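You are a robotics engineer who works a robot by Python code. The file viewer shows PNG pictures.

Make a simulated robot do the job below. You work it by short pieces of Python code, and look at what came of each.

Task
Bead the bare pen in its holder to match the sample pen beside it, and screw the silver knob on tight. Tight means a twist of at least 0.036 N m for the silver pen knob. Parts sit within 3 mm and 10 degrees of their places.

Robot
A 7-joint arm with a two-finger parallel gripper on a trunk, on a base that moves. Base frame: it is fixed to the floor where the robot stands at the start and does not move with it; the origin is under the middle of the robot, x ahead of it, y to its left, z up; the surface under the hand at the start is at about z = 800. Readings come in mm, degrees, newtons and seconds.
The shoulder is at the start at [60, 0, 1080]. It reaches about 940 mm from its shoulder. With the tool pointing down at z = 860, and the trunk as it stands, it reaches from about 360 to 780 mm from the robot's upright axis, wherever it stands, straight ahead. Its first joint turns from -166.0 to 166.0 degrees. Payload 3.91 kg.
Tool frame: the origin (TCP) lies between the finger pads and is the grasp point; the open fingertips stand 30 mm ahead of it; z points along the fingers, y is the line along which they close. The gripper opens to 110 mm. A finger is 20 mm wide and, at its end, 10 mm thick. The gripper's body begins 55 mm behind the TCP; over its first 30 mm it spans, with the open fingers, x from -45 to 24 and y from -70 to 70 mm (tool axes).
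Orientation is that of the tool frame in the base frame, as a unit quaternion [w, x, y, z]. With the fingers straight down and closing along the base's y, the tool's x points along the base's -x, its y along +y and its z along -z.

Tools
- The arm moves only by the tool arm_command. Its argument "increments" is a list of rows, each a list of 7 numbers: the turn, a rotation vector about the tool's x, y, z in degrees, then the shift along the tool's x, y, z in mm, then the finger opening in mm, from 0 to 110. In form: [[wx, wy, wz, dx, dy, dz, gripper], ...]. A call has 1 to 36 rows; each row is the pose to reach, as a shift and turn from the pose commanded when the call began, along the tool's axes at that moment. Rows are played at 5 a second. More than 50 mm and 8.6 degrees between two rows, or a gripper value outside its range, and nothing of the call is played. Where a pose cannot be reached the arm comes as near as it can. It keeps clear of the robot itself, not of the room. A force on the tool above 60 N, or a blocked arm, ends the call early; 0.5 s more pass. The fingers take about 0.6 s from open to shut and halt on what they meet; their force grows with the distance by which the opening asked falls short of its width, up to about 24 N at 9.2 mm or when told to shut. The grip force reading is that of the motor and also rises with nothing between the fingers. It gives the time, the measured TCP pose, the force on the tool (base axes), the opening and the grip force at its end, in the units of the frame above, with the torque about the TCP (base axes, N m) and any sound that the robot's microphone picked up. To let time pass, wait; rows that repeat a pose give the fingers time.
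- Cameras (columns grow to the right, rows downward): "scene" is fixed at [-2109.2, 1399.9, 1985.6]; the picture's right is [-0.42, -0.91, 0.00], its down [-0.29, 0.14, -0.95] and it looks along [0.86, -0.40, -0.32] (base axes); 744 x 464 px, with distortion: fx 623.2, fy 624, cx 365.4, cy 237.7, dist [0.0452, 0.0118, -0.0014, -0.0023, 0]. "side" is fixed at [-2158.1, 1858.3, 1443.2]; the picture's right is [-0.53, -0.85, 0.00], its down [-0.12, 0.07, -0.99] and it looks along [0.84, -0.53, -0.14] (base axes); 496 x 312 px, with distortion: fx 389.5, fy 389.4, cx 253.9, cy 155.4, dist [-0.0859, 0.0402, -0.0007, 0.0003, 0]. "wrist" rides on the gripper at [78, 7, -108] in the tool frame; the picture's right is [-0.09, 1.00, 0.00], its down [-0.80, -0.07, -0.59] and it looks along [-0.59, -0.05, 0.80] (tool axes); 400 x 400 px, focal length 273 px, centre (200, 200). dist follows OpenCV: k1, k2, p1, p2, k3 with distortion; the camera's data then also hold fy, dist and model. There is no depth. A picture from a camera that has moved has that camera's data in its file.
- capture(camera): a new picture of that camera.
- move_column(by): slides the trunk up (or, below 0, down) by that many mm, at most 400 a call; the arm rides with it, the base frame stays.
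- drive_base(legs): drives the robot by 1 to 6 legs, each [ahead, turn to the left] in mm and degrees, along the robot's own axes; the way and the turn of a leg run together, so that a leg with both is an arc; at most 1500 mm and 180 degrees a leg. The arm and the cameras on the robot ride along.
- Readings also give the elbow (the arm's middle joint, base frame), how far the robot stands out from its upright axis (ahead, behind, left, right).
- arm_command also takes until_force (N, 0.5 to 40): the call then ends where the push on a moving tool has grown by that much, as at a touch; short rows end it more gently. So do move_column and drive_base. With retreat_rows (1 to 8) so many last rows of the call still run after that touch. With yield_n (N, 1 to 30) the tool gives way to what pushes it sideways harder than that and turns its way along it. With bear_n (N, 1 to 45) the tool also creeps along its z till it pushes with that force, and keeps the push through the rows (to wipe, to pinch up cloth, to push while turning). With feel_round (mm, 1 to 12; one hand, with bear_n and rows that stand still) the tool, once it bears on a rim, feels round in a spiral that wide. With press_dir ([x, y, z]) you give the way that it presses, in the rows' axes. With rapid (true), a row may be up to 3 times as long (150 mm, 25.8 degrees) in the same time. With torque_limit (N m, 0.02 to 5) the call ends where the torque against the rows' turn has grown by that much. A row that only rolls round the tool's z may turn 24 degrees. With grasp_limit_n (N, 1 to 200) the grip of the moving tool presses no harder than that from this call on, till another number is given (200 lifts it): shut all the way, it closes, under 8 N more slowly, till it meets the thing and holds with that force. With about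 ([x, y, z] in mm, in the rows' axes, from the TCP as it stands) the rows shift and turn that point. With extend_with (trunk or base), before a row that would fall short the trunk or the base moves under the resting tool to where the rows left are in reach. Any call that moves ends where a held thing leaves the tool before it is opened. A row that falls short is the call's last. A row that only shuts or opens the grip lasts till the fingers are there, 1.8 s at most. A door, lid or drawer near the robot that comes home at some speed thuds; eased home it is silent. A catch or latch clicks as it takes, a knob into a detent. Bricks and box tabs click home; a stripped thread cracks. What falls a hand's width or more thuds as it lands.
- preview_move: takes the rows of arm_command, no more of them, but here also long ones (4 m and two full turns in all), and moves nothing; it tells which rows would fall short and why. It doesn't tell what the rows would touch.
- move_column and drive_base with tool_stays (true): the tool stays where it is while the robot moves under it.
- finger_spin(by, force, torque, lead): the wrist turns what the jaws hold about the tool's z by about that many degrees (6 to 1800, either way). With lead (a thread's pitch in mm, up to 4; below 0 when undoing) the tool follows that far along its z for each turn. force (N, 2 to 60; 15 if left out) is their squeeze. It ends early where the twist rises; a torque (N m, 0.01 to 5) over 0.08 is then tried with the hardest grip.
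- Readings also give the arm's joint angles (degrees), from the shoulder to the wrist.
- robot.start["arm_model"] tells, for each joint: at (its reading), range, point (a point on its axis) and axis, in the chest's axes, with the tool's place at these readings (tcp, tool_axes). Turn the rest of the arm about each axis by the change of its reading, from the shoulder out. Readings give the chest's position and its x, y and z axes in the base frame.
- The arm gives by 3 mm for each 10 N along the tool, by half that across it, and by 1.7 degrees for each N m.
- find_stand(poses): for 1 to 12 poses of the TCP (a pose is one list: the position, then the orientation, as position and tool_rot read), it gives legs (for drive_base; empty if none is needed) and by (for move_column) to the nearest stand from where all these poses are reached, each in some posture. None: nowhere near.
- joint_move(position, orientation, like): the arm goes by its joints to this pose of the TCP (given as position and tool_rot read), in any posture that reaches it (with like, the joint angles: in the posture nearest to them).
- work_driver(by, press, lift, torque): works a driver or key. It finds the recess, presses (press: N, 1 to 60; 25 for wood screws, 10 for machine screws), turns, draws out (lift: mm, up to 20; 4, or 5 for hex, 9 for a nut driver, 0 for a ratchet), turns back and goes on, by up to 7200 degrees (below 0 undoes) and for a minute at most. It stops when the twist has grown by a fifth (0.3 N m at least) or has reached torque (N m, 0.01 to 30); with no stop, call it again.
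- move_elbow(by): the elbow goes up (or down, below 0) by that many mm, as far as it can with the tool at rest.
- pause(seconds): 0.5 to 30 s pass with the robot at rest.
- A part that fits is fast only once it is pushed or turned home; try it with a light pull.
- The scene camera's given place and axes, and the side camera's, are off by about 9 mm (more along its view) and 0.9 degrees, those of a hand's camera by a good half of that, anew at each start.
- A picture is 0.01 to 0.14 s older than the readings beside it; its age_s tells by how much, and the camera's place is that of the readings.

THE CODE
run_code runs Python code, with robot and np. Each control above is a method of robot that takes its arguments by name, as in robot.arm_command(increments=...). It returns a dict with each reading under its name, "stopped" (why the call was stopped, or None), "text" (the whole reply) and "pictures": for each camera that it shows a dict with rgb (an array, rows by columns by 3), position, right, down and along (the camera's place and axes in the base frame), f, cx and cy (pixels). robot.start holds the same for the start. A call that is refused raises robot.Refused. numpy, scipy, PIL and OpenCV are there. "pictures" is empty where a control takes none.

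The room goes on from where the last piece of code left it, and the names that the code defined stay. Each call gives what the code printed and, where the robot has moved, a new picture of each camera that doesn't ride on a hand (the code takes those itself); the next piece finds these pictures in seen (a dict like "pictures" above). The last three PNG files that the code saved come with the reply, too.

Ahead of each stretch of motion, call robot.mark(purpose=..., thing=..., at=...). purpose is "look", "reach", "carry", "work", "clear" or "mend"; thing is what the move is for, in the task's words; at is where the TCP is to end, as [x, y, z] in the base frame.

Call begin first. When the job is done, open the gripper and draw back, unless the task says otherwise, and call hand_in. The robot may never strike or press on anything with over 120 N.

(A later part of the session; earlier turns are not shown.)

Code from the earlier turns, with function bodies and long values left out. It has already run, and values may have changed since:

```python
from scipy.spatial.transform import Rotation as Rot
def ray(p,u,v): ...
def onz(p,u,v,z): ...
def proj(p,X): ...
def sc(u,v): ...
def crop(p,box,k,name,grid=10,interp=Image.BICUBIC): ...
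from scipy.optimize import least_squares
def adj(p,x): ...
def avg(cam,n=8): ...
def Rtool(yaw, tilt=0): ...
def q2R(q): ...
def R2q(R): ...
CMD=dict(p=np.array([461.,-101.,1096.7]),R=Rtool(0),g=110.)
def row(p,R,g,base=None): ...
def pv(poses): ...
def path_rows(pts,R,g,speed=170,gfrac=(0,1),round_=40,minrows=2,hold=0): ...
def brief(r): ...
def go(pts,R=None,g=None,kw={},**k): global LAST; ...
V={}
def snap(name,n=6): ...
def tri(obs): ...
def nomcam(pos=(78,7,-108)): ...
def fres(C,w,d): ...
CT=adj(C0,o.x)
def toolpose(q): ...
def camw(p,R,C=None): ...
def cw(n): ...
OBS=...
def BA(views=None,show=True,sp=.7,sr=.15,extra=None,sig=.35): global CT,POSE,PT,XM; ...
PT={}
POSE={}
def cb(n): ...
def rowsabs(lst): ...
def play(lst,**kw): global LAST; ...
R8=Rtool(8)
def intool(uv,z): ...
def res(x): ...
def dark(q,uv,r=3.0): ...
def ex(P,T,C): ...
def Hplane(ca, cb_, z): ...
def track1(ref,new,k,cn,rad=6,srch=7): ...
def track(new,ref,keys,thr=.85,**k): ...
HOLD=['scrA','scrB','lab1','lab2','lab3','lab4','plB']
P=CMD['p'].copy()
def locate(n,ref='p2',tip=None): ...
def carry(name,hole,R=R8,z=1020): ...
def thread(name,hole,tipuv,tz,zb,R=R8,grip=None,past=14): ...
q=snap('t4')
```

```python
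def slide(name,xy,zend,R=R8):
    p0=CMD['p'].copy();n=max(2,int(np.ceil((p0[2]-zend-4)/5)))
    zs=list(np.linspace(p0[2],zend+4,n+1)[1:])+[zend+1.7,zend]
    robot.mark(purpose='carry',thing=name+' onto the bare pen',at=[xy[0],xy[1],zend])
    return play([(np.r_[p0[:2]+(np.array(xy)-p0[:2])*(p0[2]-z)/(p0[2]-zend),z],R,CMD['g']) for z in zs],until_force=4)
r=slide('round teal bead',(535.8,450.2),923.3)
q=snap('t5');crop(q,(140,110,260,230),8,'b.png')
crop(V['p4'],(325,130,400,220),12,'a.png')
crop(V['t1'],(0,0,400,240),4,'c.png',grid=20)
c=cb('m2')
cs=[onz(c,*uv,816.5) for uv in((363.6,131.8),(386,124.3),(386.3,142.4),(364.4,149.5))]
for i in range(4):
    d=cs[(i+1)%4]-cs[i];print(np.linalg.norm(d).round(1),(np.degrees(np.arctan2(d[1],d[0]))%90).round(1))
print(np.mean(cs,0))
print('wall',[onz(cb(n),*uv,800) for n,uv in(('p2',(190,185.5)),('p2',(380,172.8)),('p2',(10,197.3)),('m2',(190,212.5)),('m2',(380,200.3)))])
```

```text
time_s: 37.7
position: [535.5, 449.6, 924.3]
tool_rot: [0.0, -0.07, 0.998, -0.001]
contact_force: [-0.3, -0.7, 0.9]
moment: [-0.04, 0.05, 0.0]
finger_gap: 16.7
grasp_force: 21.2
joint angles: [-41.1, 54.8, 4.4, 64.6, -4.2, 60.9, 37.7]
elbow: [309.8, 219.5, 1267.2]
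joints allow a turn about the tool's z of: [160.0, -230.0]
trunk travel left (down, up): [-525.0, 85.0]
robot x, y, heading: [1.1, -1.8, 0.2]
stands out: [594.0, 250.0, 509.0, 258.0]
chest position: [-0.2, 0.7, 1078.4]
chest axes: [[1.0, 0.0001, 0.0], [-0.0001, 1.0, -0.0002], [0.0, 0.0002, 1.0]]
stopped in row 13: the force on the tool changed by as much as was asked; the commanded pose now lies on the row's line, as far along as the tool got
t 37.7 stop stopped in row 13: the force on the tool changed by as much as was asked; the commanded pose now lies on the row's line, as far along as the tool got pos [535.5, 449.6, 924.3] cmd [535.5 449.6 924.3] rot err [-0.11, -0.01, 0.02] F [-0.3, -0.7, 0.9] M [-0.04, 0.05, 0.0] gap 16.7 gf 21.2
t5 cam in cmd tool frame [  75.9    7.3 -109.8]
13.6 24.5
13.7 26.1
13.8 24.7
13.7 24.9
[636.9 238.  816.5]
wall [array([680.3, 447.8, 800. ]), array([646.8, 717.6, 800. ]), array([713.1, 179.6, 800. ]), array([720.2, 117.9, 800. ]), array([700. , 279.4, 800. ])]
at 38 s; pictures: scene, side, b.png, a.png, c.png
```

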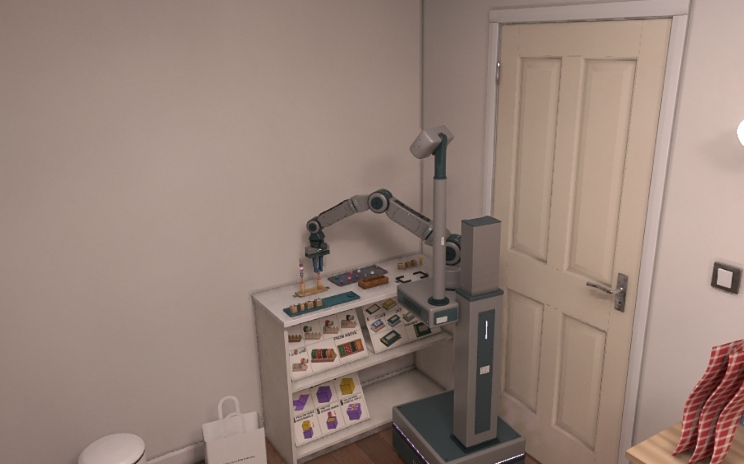

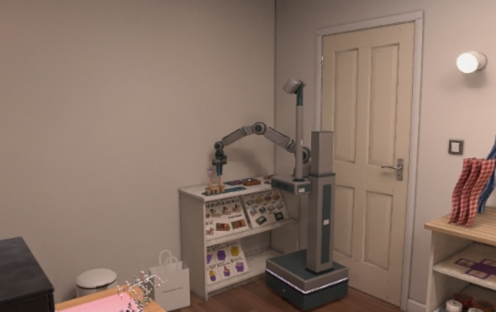

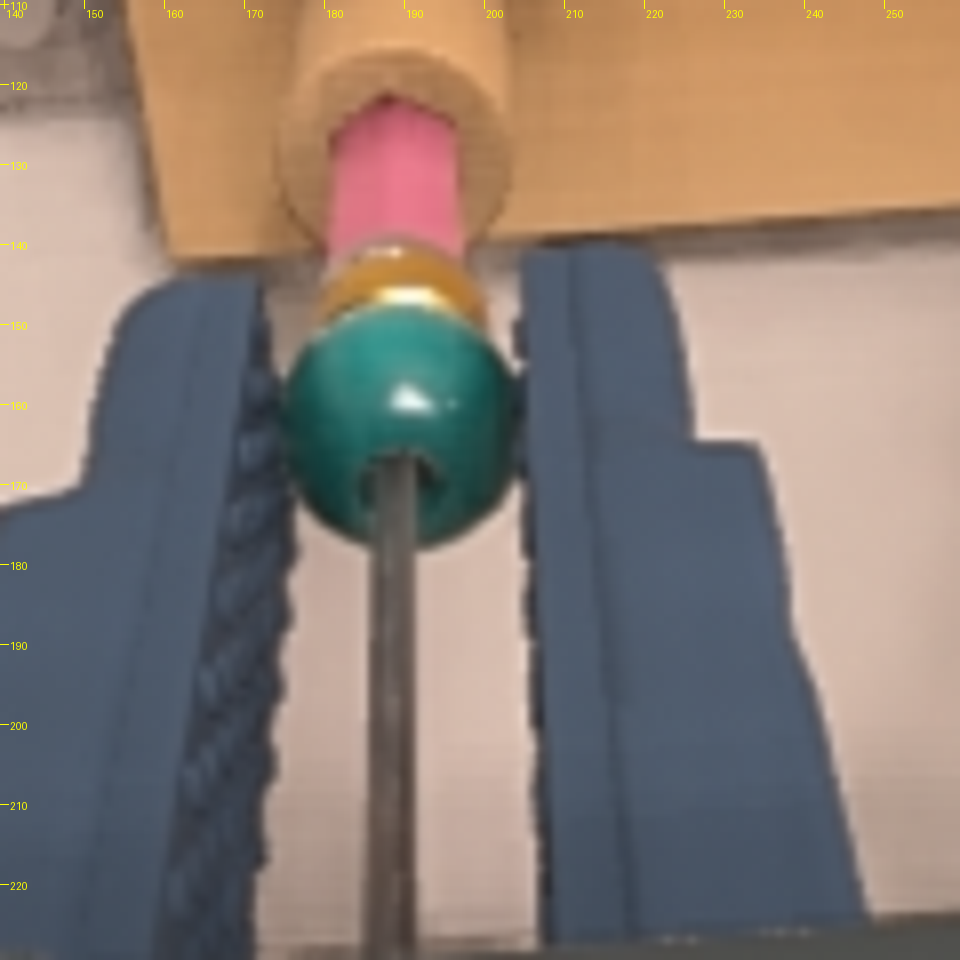

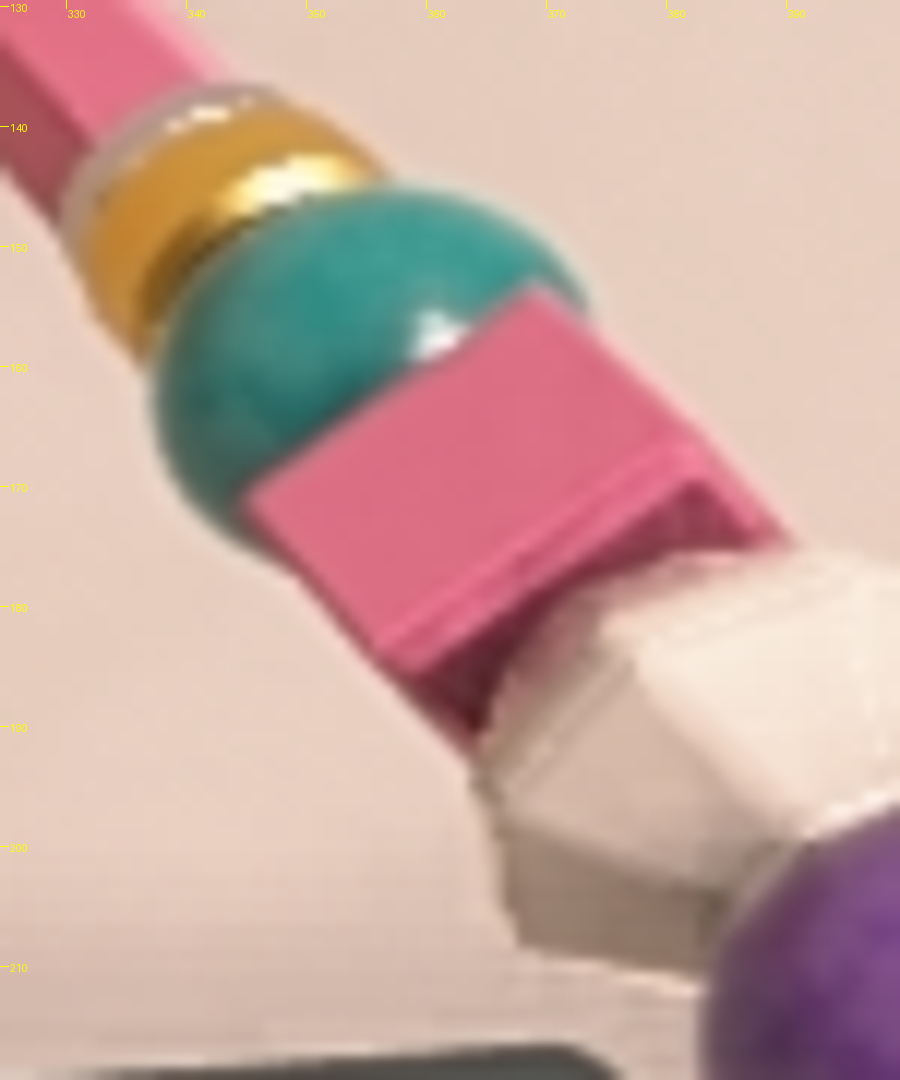

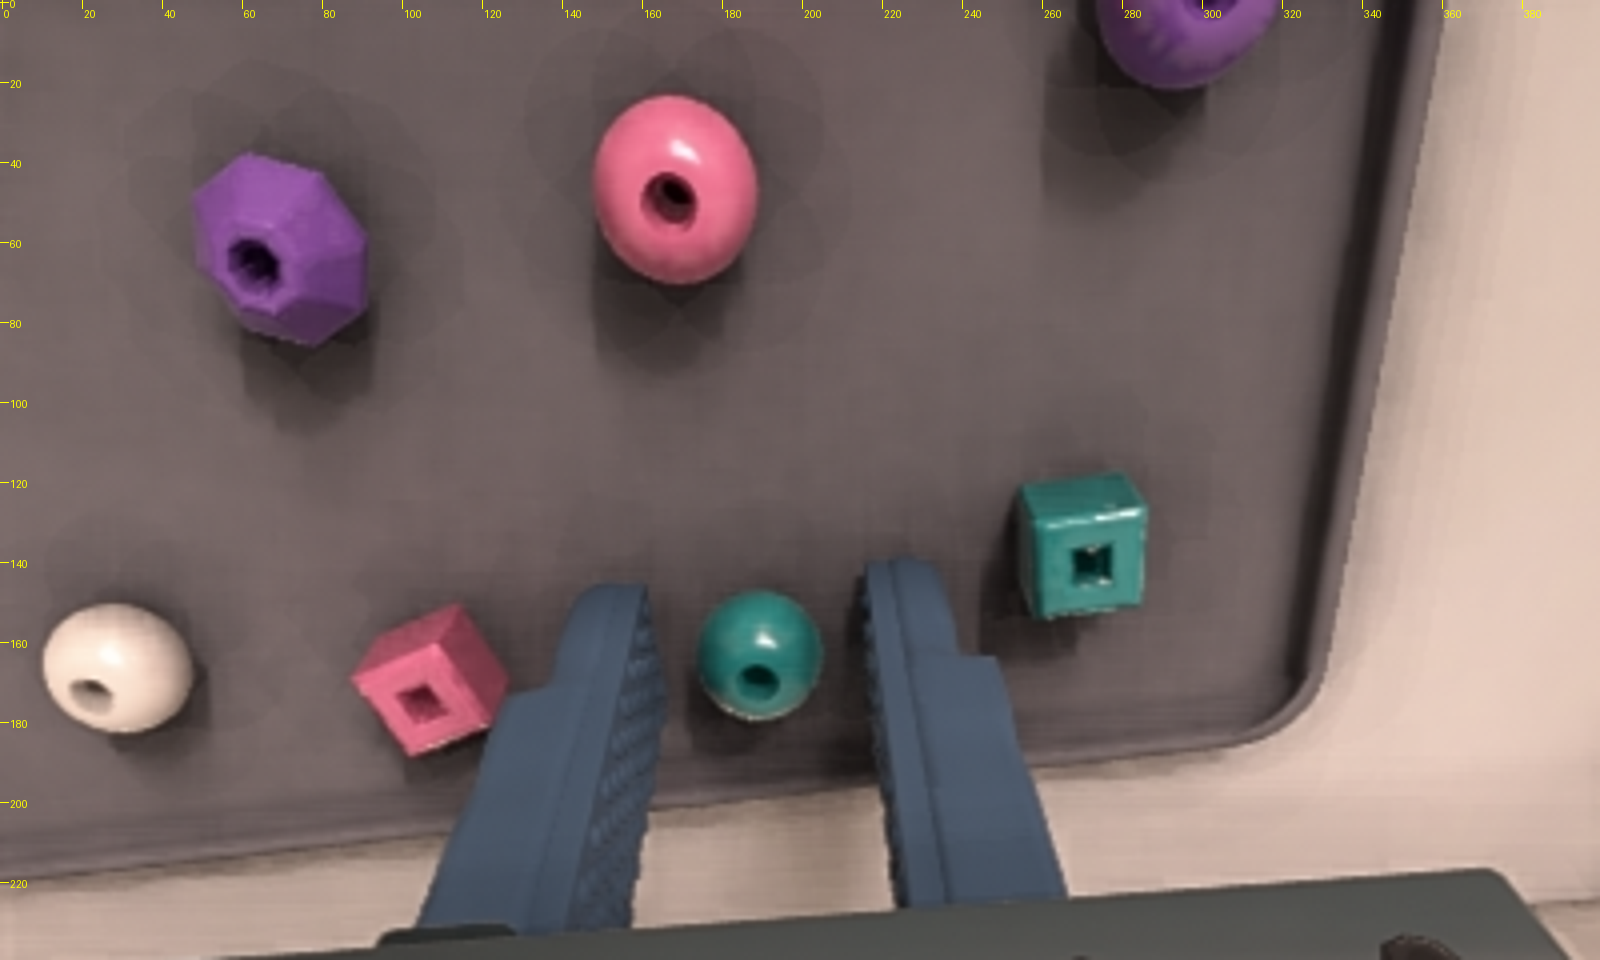

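```python
c=cb('p4')
for z in (905,907,909):
    a,b=onz(c,344.6,171.2,z),onz(c,369.4,153.2,z);d=b-a;print(z,a,b,np.linalg.norm(d).round(1),(np.degrees(np.arctan2(d[1],d[0]))%90).round(1))
CMD['p']=np.array([535.8,450.2,924.0])
def release(name,g0,g,R=R8,ztop=1005):
    P=CMD['p'].copy();robot.mark(purpose='clear',thing=name,at=[P[0],P[1],ztop]);h=ztop-P[2]
    ups=[3,14,h*.5,h*.82,h] if h>45 else [3,h*.4,h*.8,h]
    return play([(P,R,g0+1),(P,R,g0+8)]+[(P+[0,0,u],R,g) for u in ups])
release('round teal bead',17,28)
q=snap('t6',4);crop(q,(140,70,360,190),6,'b.png')
R22=Rtool(22.5);T=np.array([636.8,238.0,0])+R22.apply([1.5,0,0])
robot.mark(purpose='reach',thing='pink cube bead',at=[T[0],T[1],834.5])
r=go([[560,395,1005],[T[0]-8,T[1]+4,905],[T[0],T[1],868]],R22,28,speed=180,round_=50)
q=snap('c1');crop(q,(130,90,270,200),9,'a.png')
```

```text
905 [529.2 532.5 905. ] [518.1 541.3 905. ] 14.2 51.6
907 [528.  531.1 907. ] [517.1 539.8 907. ] 14.0 51.6
909 [526.9 529.8 909. ] [516.1 538.3 909. ] 13.7 51.6
t 39.8 stop None pos [536.3, 448.7, 1004.0] cmd [ 535.8  450.2 1005. ] rot err [-0.11, -0.12, 0.02] F [-0.2, -0.3, -0.5] M [0.01, 0.01, -0.01] gap 27.8 gf 0.1
t6 cam in cmd tool frame [  77.1    6.7 -109.3]
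t 42.2 stop None pos [636.1, 238.8, 871.1] cmd [635.4 237.4 868. ] rot err [-0.11, -0.02, -0.13] F [-0.5, -0.2, -0.4] M [0.0, 0.03, 0.0] gap 27.8 gf 0.0
c1 cam in cmd tool frame [  76.4   10.5 -111.6]
at 42 s; pictures: scene, side, b.png, a.png
```

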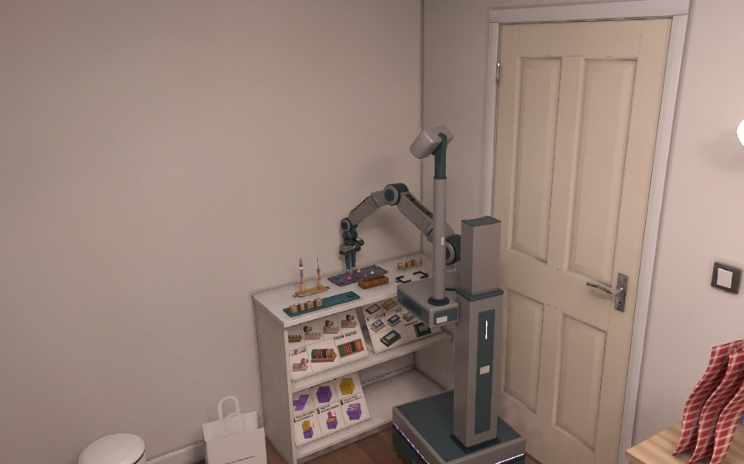

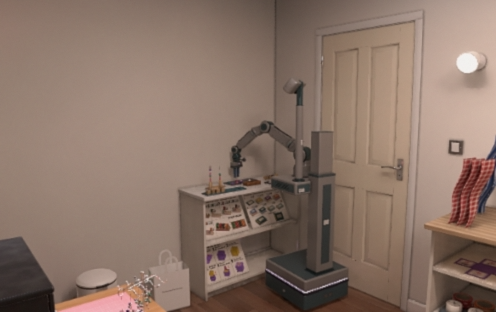

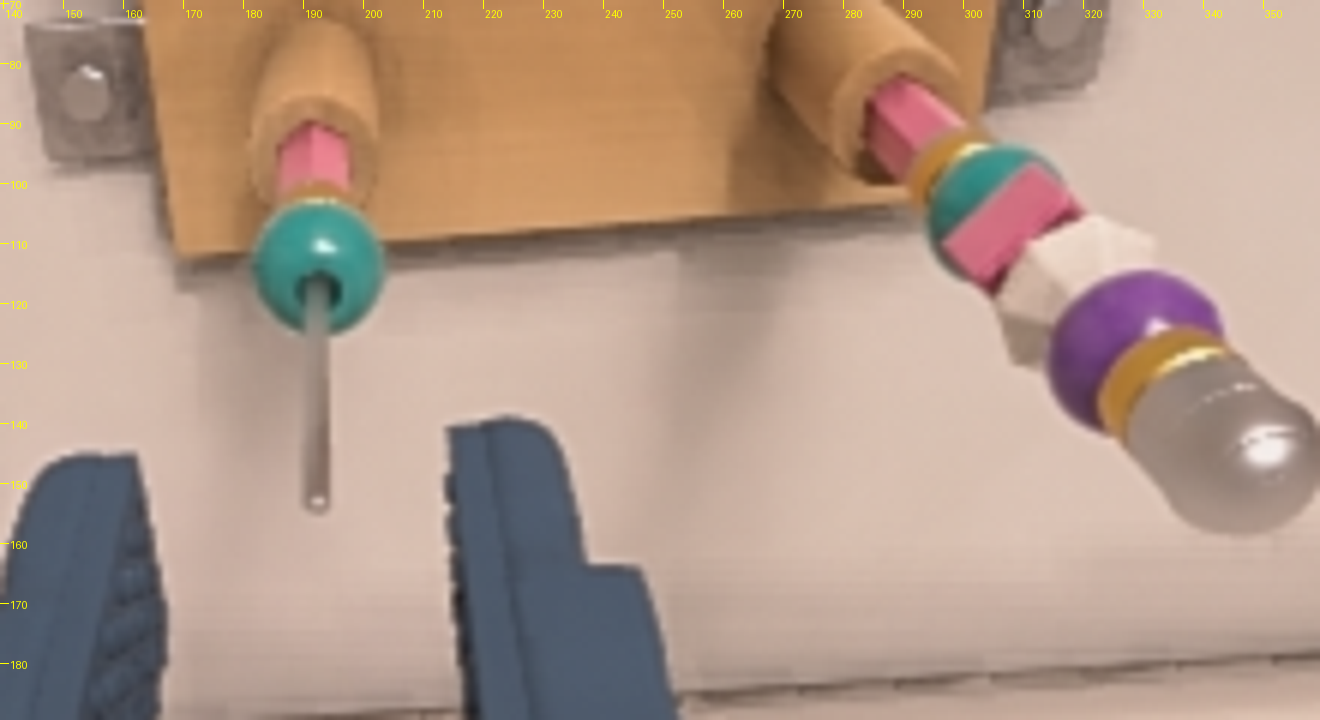

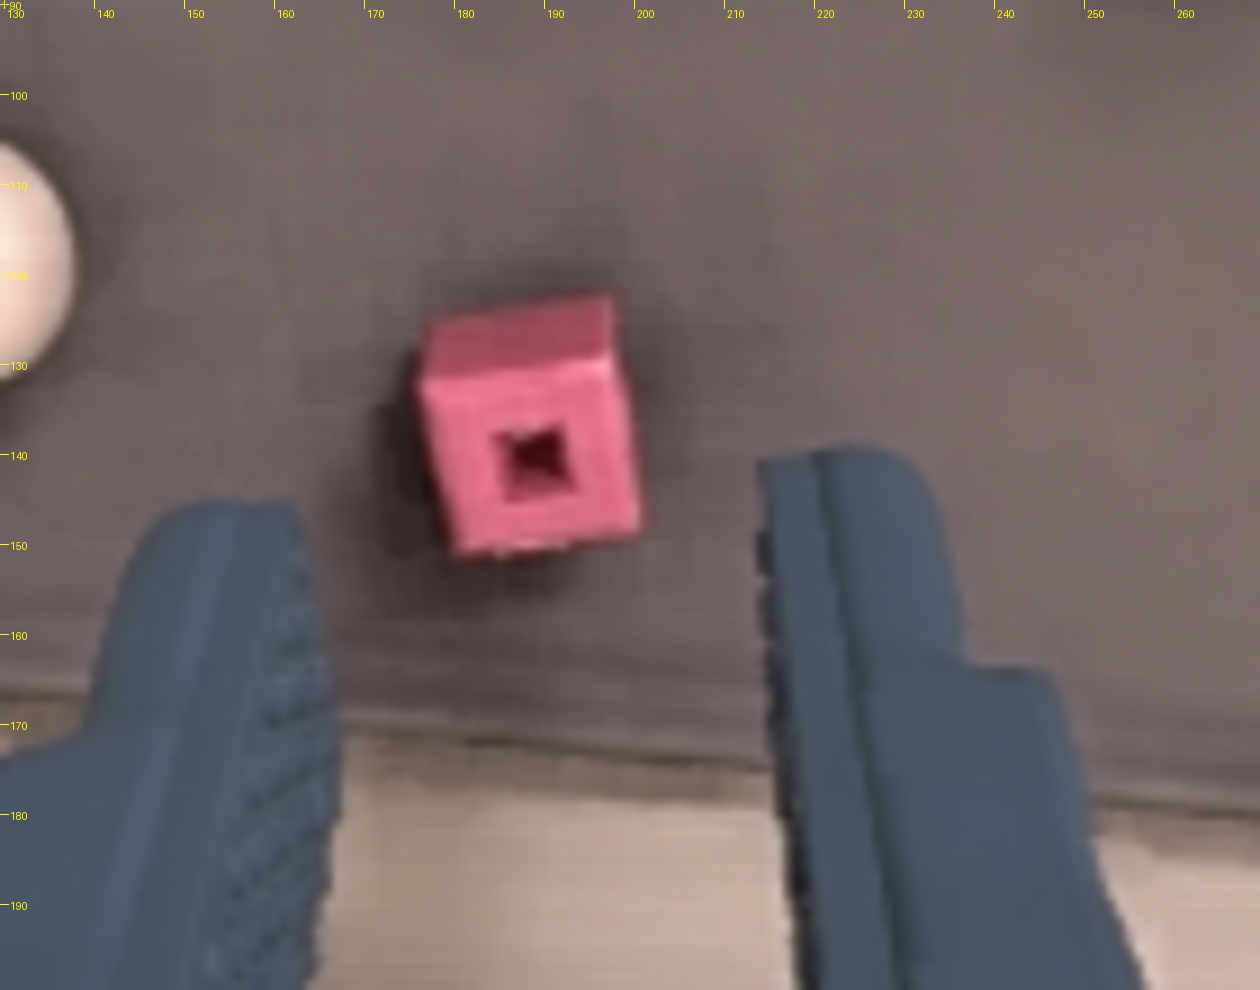

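```python
print([intool((189,141),z) for z in (51,52.5,54)])
P=CMD['p'].copy();P[2]=834.5
r=go(P+R22.apply([0,-.3,0]),R22,26,speed=60)
q=snap('c2');crop(q,(130,110,270,220),9,'a.png')
```

```text
[array([ 1.1, -0.8, 51. ]), array([ 0.4, -1. , 52.5]), array([-0.2, -1.1, 54. ])]
t 43.6 stop None pos [636.1, 235.3, 835.7] cmd [635.5 237.1 834.5] rot err [-0.13, 0.09, -0.13] F [0.3, -0.4, -0.1] M [-0.03, 0.02, 0.02] gap 26.1 gf 0.0
c2 cam in cmd tool frame [  77.6    5.6 -110. ]
at 44 s; pictures: scene, side, a.png
```

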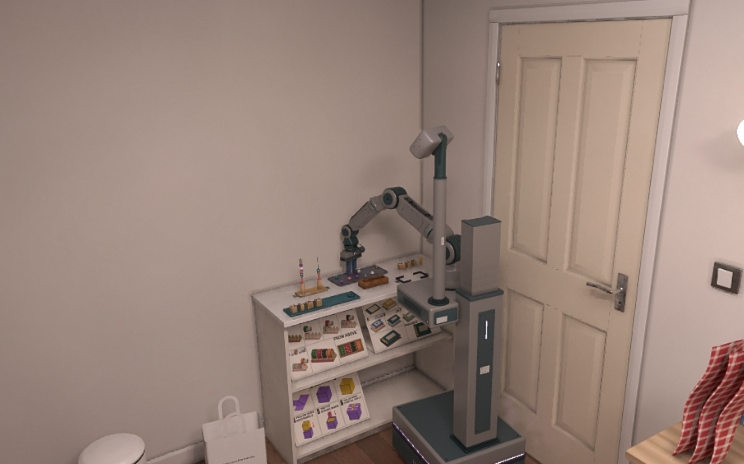

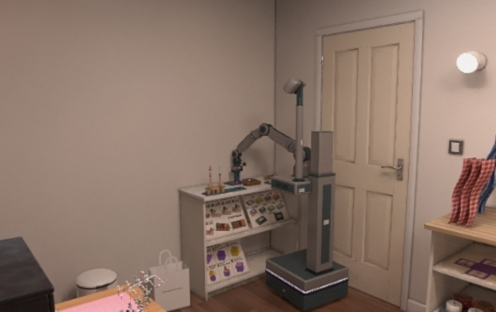

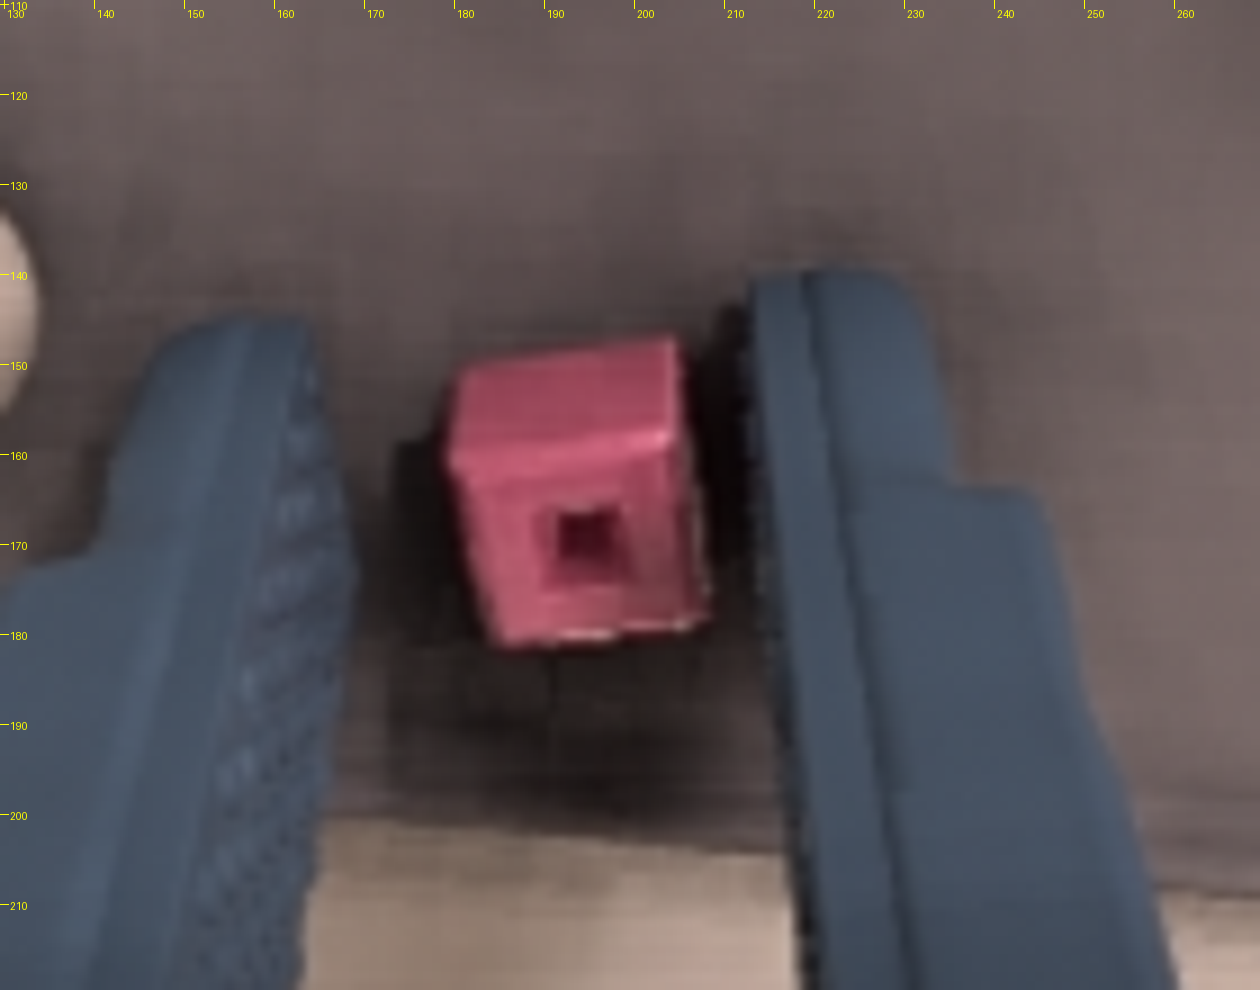

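```python
t=intool((194.2,170),18.2);print(t)
P=CMD['p']+R22.apply([0,t[1]*.85,0])
r=play([(P,R22,24),(P,R22,20),(P,R22,17),(P,R22,14),(P,R22,10),(P,R22,4),(P,R22,4)])
q=snap('c3');crop(q,(150,125,230,200),14,'b.png')
```

```text
[-1.3  2.5 18.2]
t 45.3 stop None pos [635.5, 238.1, 836.1] cmd [634.7 239.1 834.5] rot err [-0.22, -0.04, -0.13] F [-0.2, -0.1, 0.0] M [0.03, 0.0, -0.01] gap 13.2 gf 23.7
c3 cam in cmd tool frame [  78.3    6.7 -111.3]
at 45 s; pictures: scene, side, b.png
```

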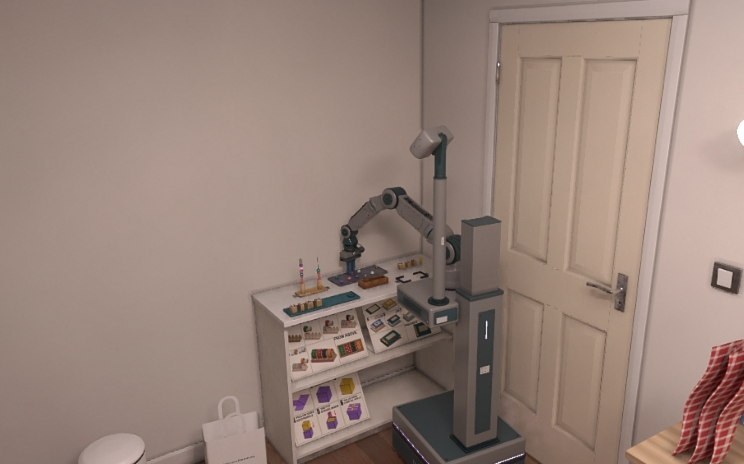

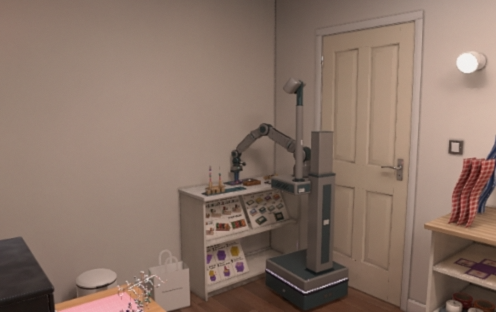

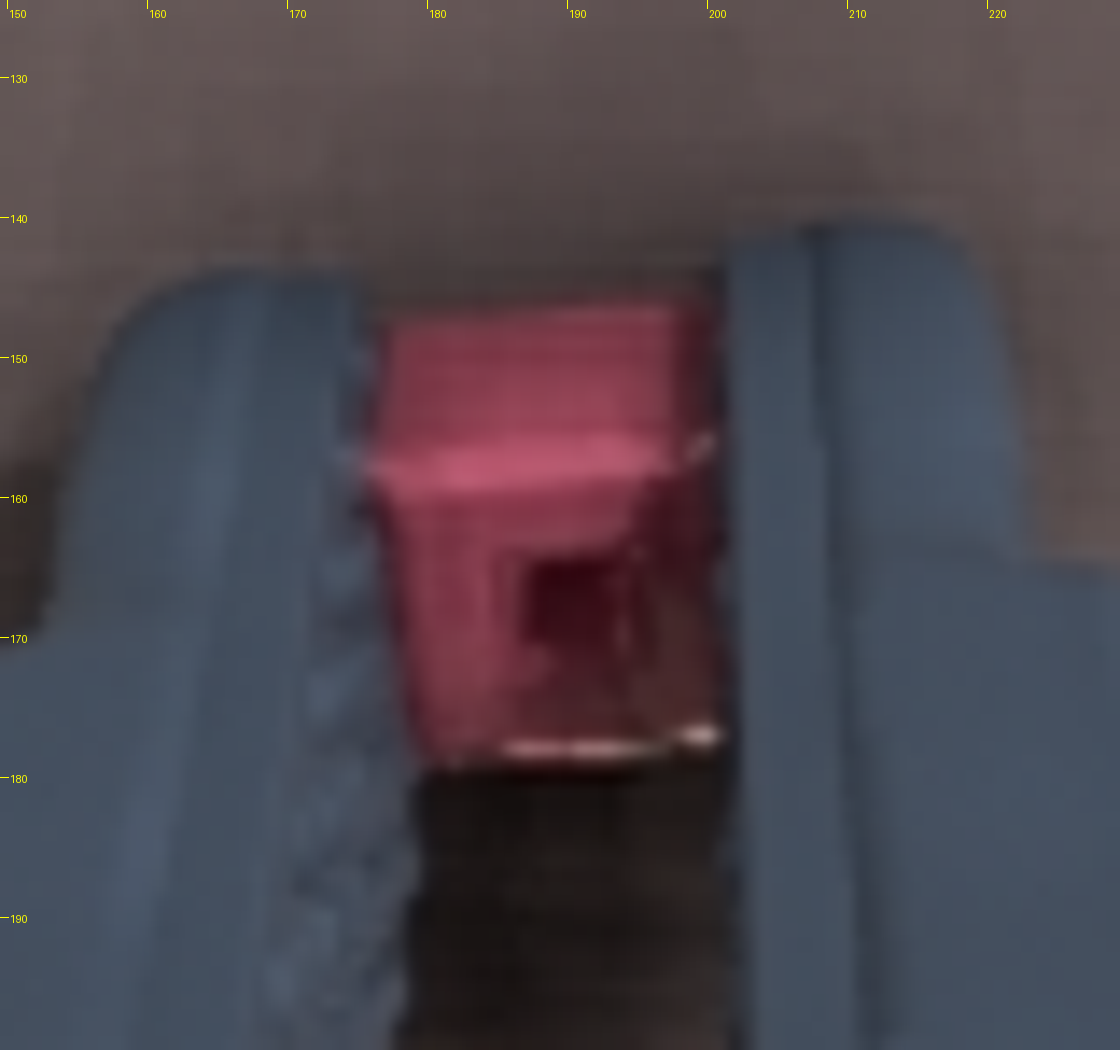

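```python
print(intool((189.6,168.3),18.2))
RC=Rtool(51.5)
carry('pink cube bead',(-.3,0),R=RC,z=1021)
q=snap('c4');crop(q,(140,70,260,190),9,'b.png');crop(q,(0,0,400,240),4,'a.png',grid=20);locate('c4')
```

```text
[ 0.   0.1 18.2]
t 48.2 stop None pos [535.1, 447.5, 1023.5] cmd [ 536.2  448.7 1021. ] rot err [0.15, -0.31, -0.16] F [0.1, -0.3, -0.1] M [0.02, -0.01, 0.0] gap 13.2 gf 23.7
c4 cam in cmd tool frame [  78.1    7.3 -110.8]
c4 ['scrA', 'scrB', 'lab1', 'lab2', 'lab3', 'lab4', 'plB'] pose-cmd [-0.3  0.5  2. ] rms 0.35 tip in tool [0.5, -0.74, 56.61] px [189.5 138.2]
at 48 s; pictures: scene, side, b.png, a.png
```

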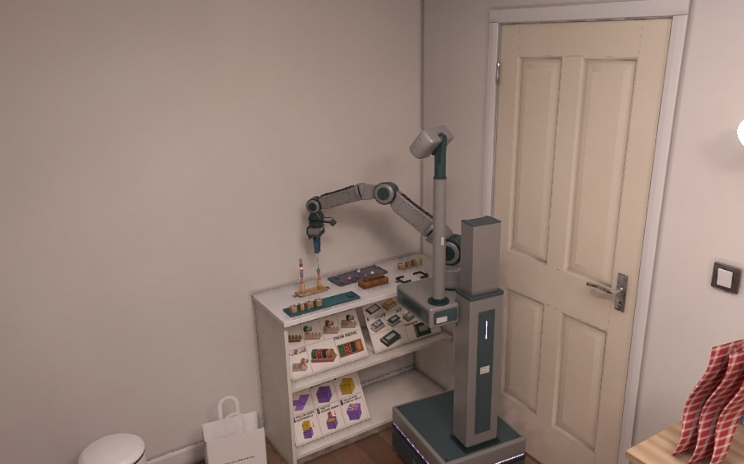

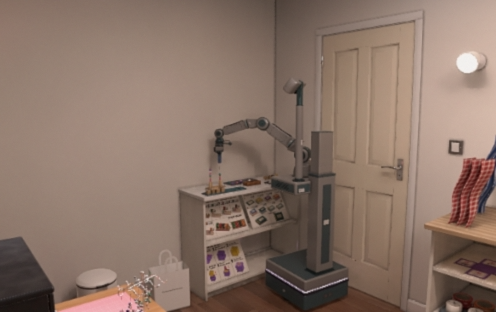

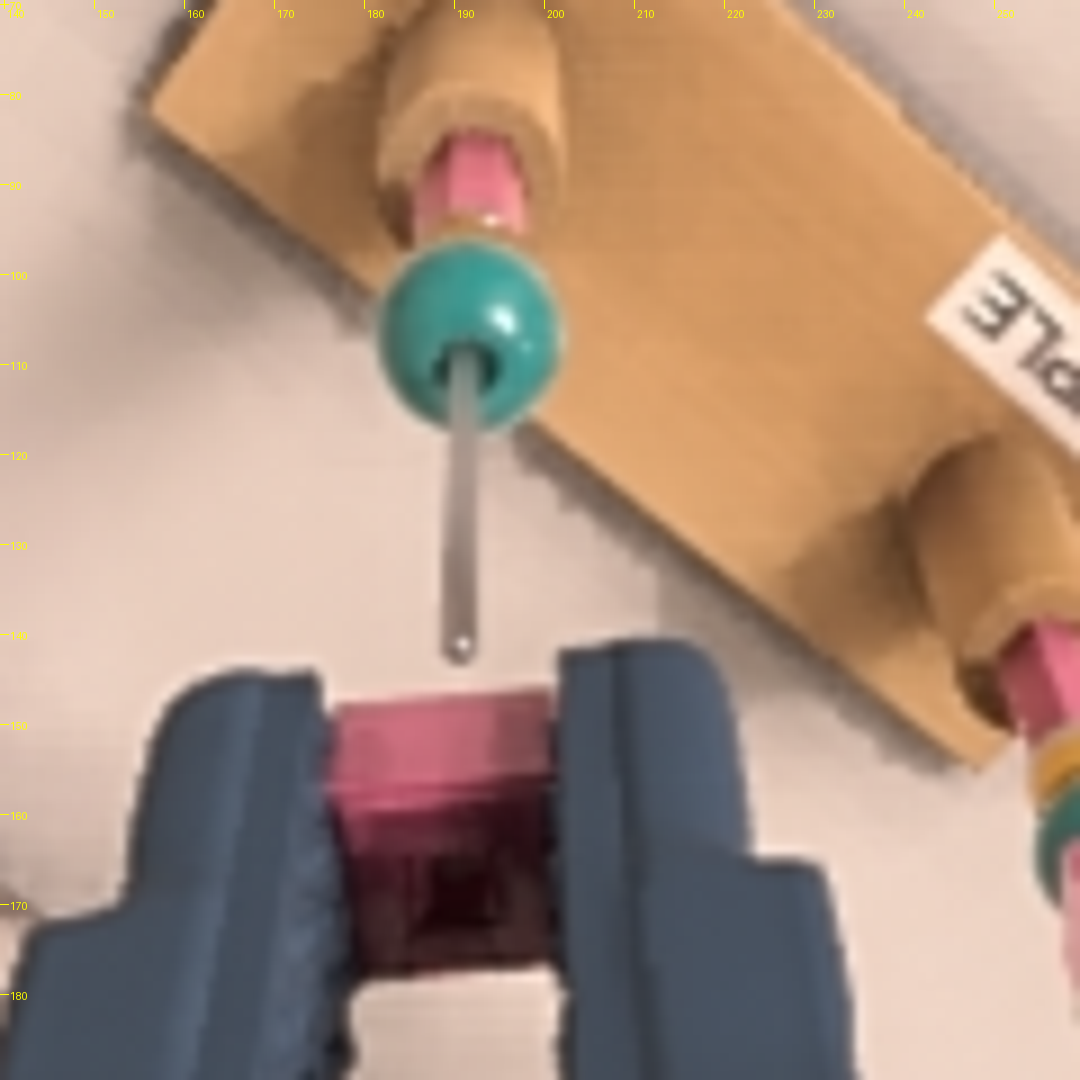

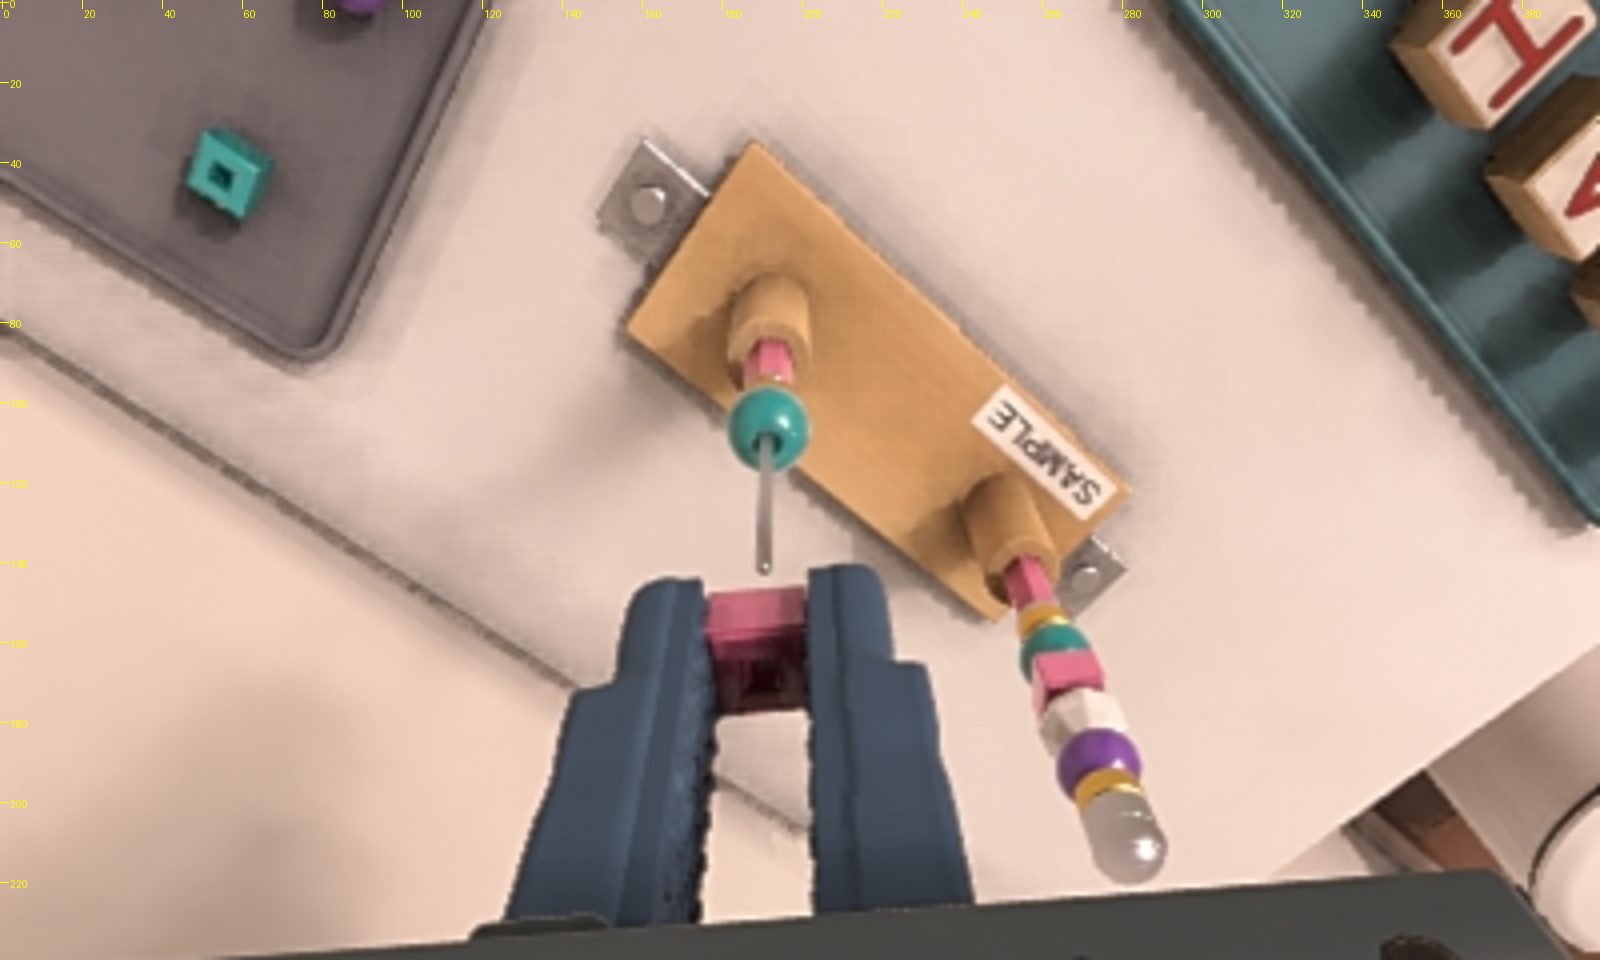

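```python
def tipworld(n,uv):
    X=onz(cb(n),*uv,PT['tip'][2]);print('tip world',X);return X
def approach(n,tipuv,hole,zb,R,clear=6):
    global TIP
    TIP=tipworld(n,tipuv);p,Rr=POSE[n];t=Rr.inv().apply(TIP-p);print('tip tool',t)
    d=Rr.apply([t[0]-hole[0],t[1]-hole[1],t[2]-zb-clear]);p0=CMD['p'].copy()
    return play([(p0+d*np.array([a,a,b]),R,CMD['g']) for a,b in((.5,.15),(1,.45),(1,.75),(1,.93),(1,1))])
def check(n):
    q=snap(n);crop(q,(140,80,260,200),9,'b.png');locate(n);p,Rr=POSE[n];t=Rr.inv().apply(TIP-p)
    print('TIP in tool',t.round(2).tolist(),'rod px',[proj(CT,t+[0,0,k]) for k in(0,10,20)]);return t
approach('c4',(190.6,141.3),(0,0),32.2,RC)
t=check('c5')
```

```text
tip world [537.4 450.6 966.4]
tip tool [-1.8 -0.2 56.6]
t 49.7 stop None pos [537.0, 449.4, 1002.8] cmd [ 537.5  450.  1002.6] rot err [0.15, -0.31, -0.16] F [0.1, -1.4, -0.5] M [0.0, 0.06, 0.0] gap 13.2 gf 24.6
c5 cam in cmd tool frame [  80.5    7.7 -109.2]
c5 ['scrA', 'scrB', 'lab1', 'lab2', 'lab3', 'lab4', 'plB'] pose-cmd [-0.3 -0.1  0.8] rms 0.38 tip in tool [1.72, -0.1, 37.0] px [189.6 150. ]
TIP in tool [-0.54, 0.42, 37.01] rod px [array([190.9, 153.3]), array([191.1, 145.9]), array([191.4, 139.3])]
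at 50 s; pictures: scene, side, b.png
```

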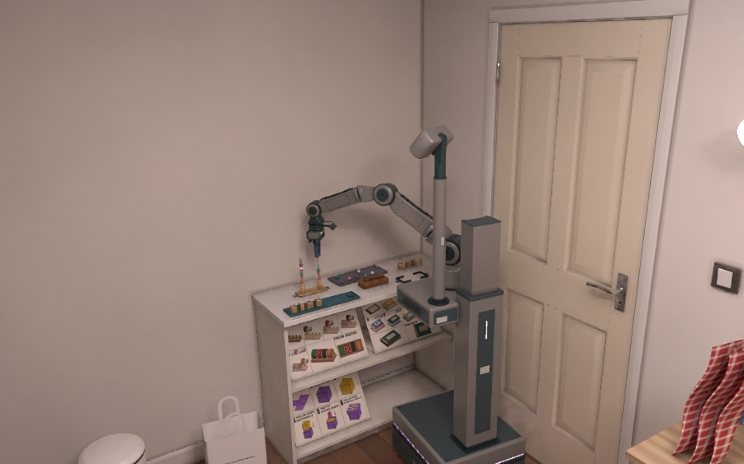

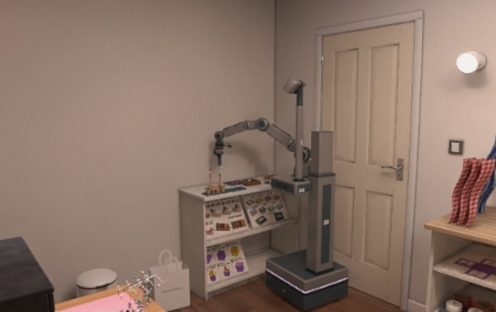

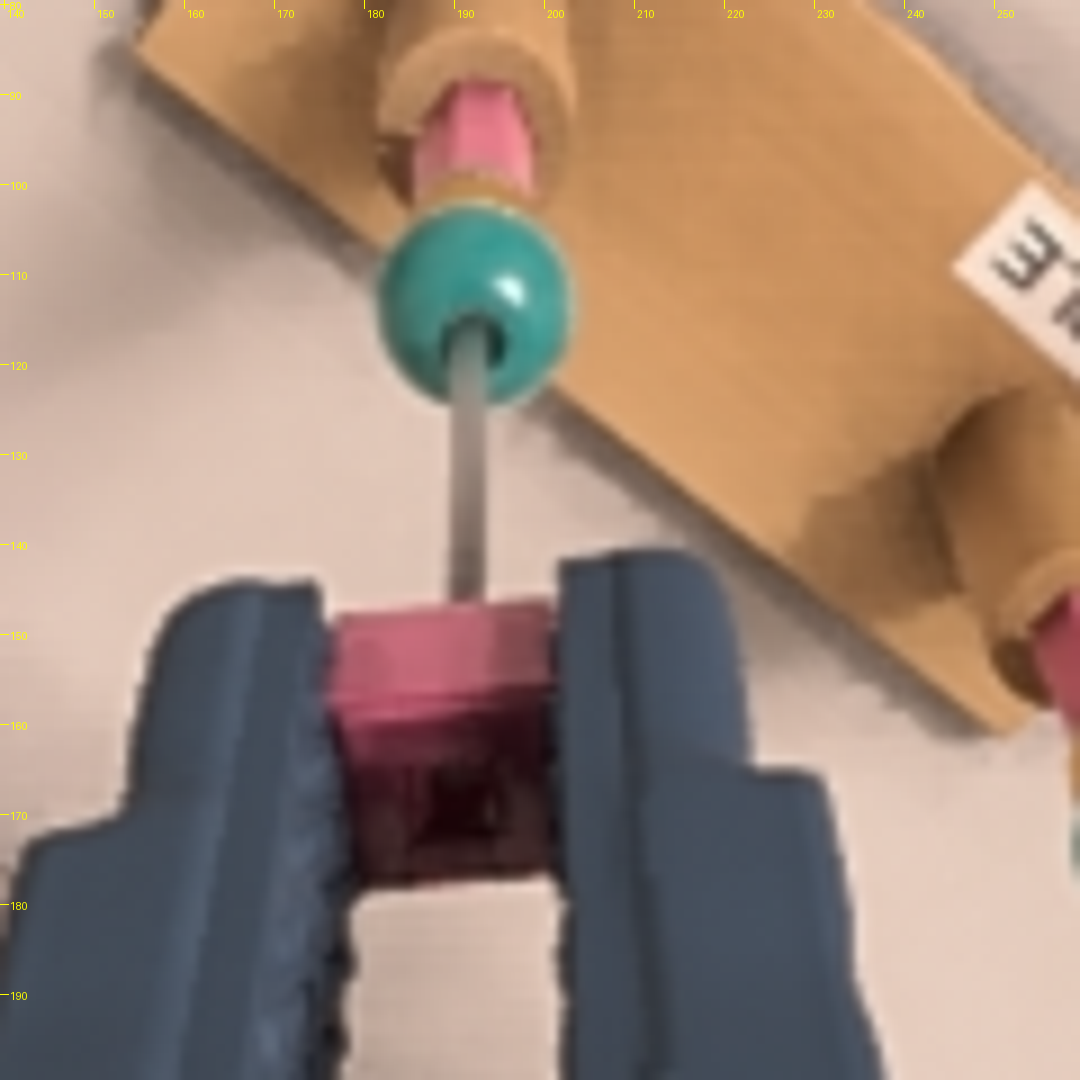

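```python
def thread2(name,t,hole,zb,zend,R,back=(0,0)):
    p0=CMD['p'].copy();d=R.apply([t[0]-hole[0],t[1]-hole[1],0]);c=t[2]-zb
    z0=p0[2]-c
    zs=[p0[2]-.7,z0+3,z0+1.5,z0+.3,z0-.9,z0-2.2,z0-4,z0-7]
    zs=[z for z in zs if z>zend+4.5]
    n=int(np.ceil((zs[-1]-zend-4)/4.8));zs+=list(np.linspace(zs[-1],zend+4,n+1)[1:])+[zend+2.3,zend+1,zend]
    lst=[]
    for i,z in enumerate(zs):
        f=np.clip((z0-4-z)/max(z0-4-zend,1),0,1);p=p0+d*min(1,(i+1)/2)+np.r_[np.array(back)*f,0];p[2]=z;lst.append((p,R,CMD['g']))
    robot.mark(purpose='carry',thing=name+' onto the bare pen',at=lst[-1][0].round(1).tolist())
    r=play(lst,until_force=3)
    if r['stopped']:
        z=r['position'][2]-.5;zz=[l[0][2] for l in lst][::-1]
        CMD['p']=np.array([np.interp(z,zz,[l[0][k] for l in lst][::-1]) for k in(0,1)]+[z]);print('cmd now',CMD['p'])
    return r
r=thread2('pink cube bead',t,(0,0),32.2,939.3,RC,back=(-.5,-.8))
q=snap('c6');crop(q,(140,110,260,230),8,'b.png')
```

```text
time_s: 54.5
position: [536.4, 447.8, 942.2]
tool_rot: [0.002, -0.433, 0.901, -0.001]
contact_force: [-0.1, -0.2, 0.8]
moment: [0.0, -0.01, 0.01]
finger_gap: 13.2
grasp_force: 24.1
joint angles: [-36.5, 53.8, 13.3, 64.7, -12.2, 62.5, -1.2]
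elbow: [319.7, 201.5, 1276.7]
joints allow a turn about the tool's z of: [200.0, -190.0]
trunk travel left (down, up): [-525.0, 85.0]
robot x, y, heading: [1.1, -1.8, 0.2]
stands out: [595.0, 250.0, 505.0, 258.0]
chest position: [-0.2, 0.7, 1078.4]
chest axes: [[1.0, 0.0, 0.0], [0.0, 1.0, -0.0001], [0.0, 0.0001, 1.0]]
stopped in row 21: the force on the tool changed by as much as was asked; the commanded pose now lies on the row's line, as far along as the tool got
t 54.5 stop stopped in row 21: the force on the tool changed by as much as was asked; the commanded pose now lies on the row's line, as far along as the tool got pos [536.4, 447.8, 942.2] cmd [536.4 447.8 942.2] rot err [-0.0, -0.26, -0.16] F [-0.1, -0.2, 0.8] M [0.0, -0.01, 0.01] gap 13.2 gf 24.1
cmd now [537.1 449.9 941.7]
c6 cam in cmd tool frame [  78.3    7.7 -109.8]
at 55 s; pictures: scene, side, b.png
```

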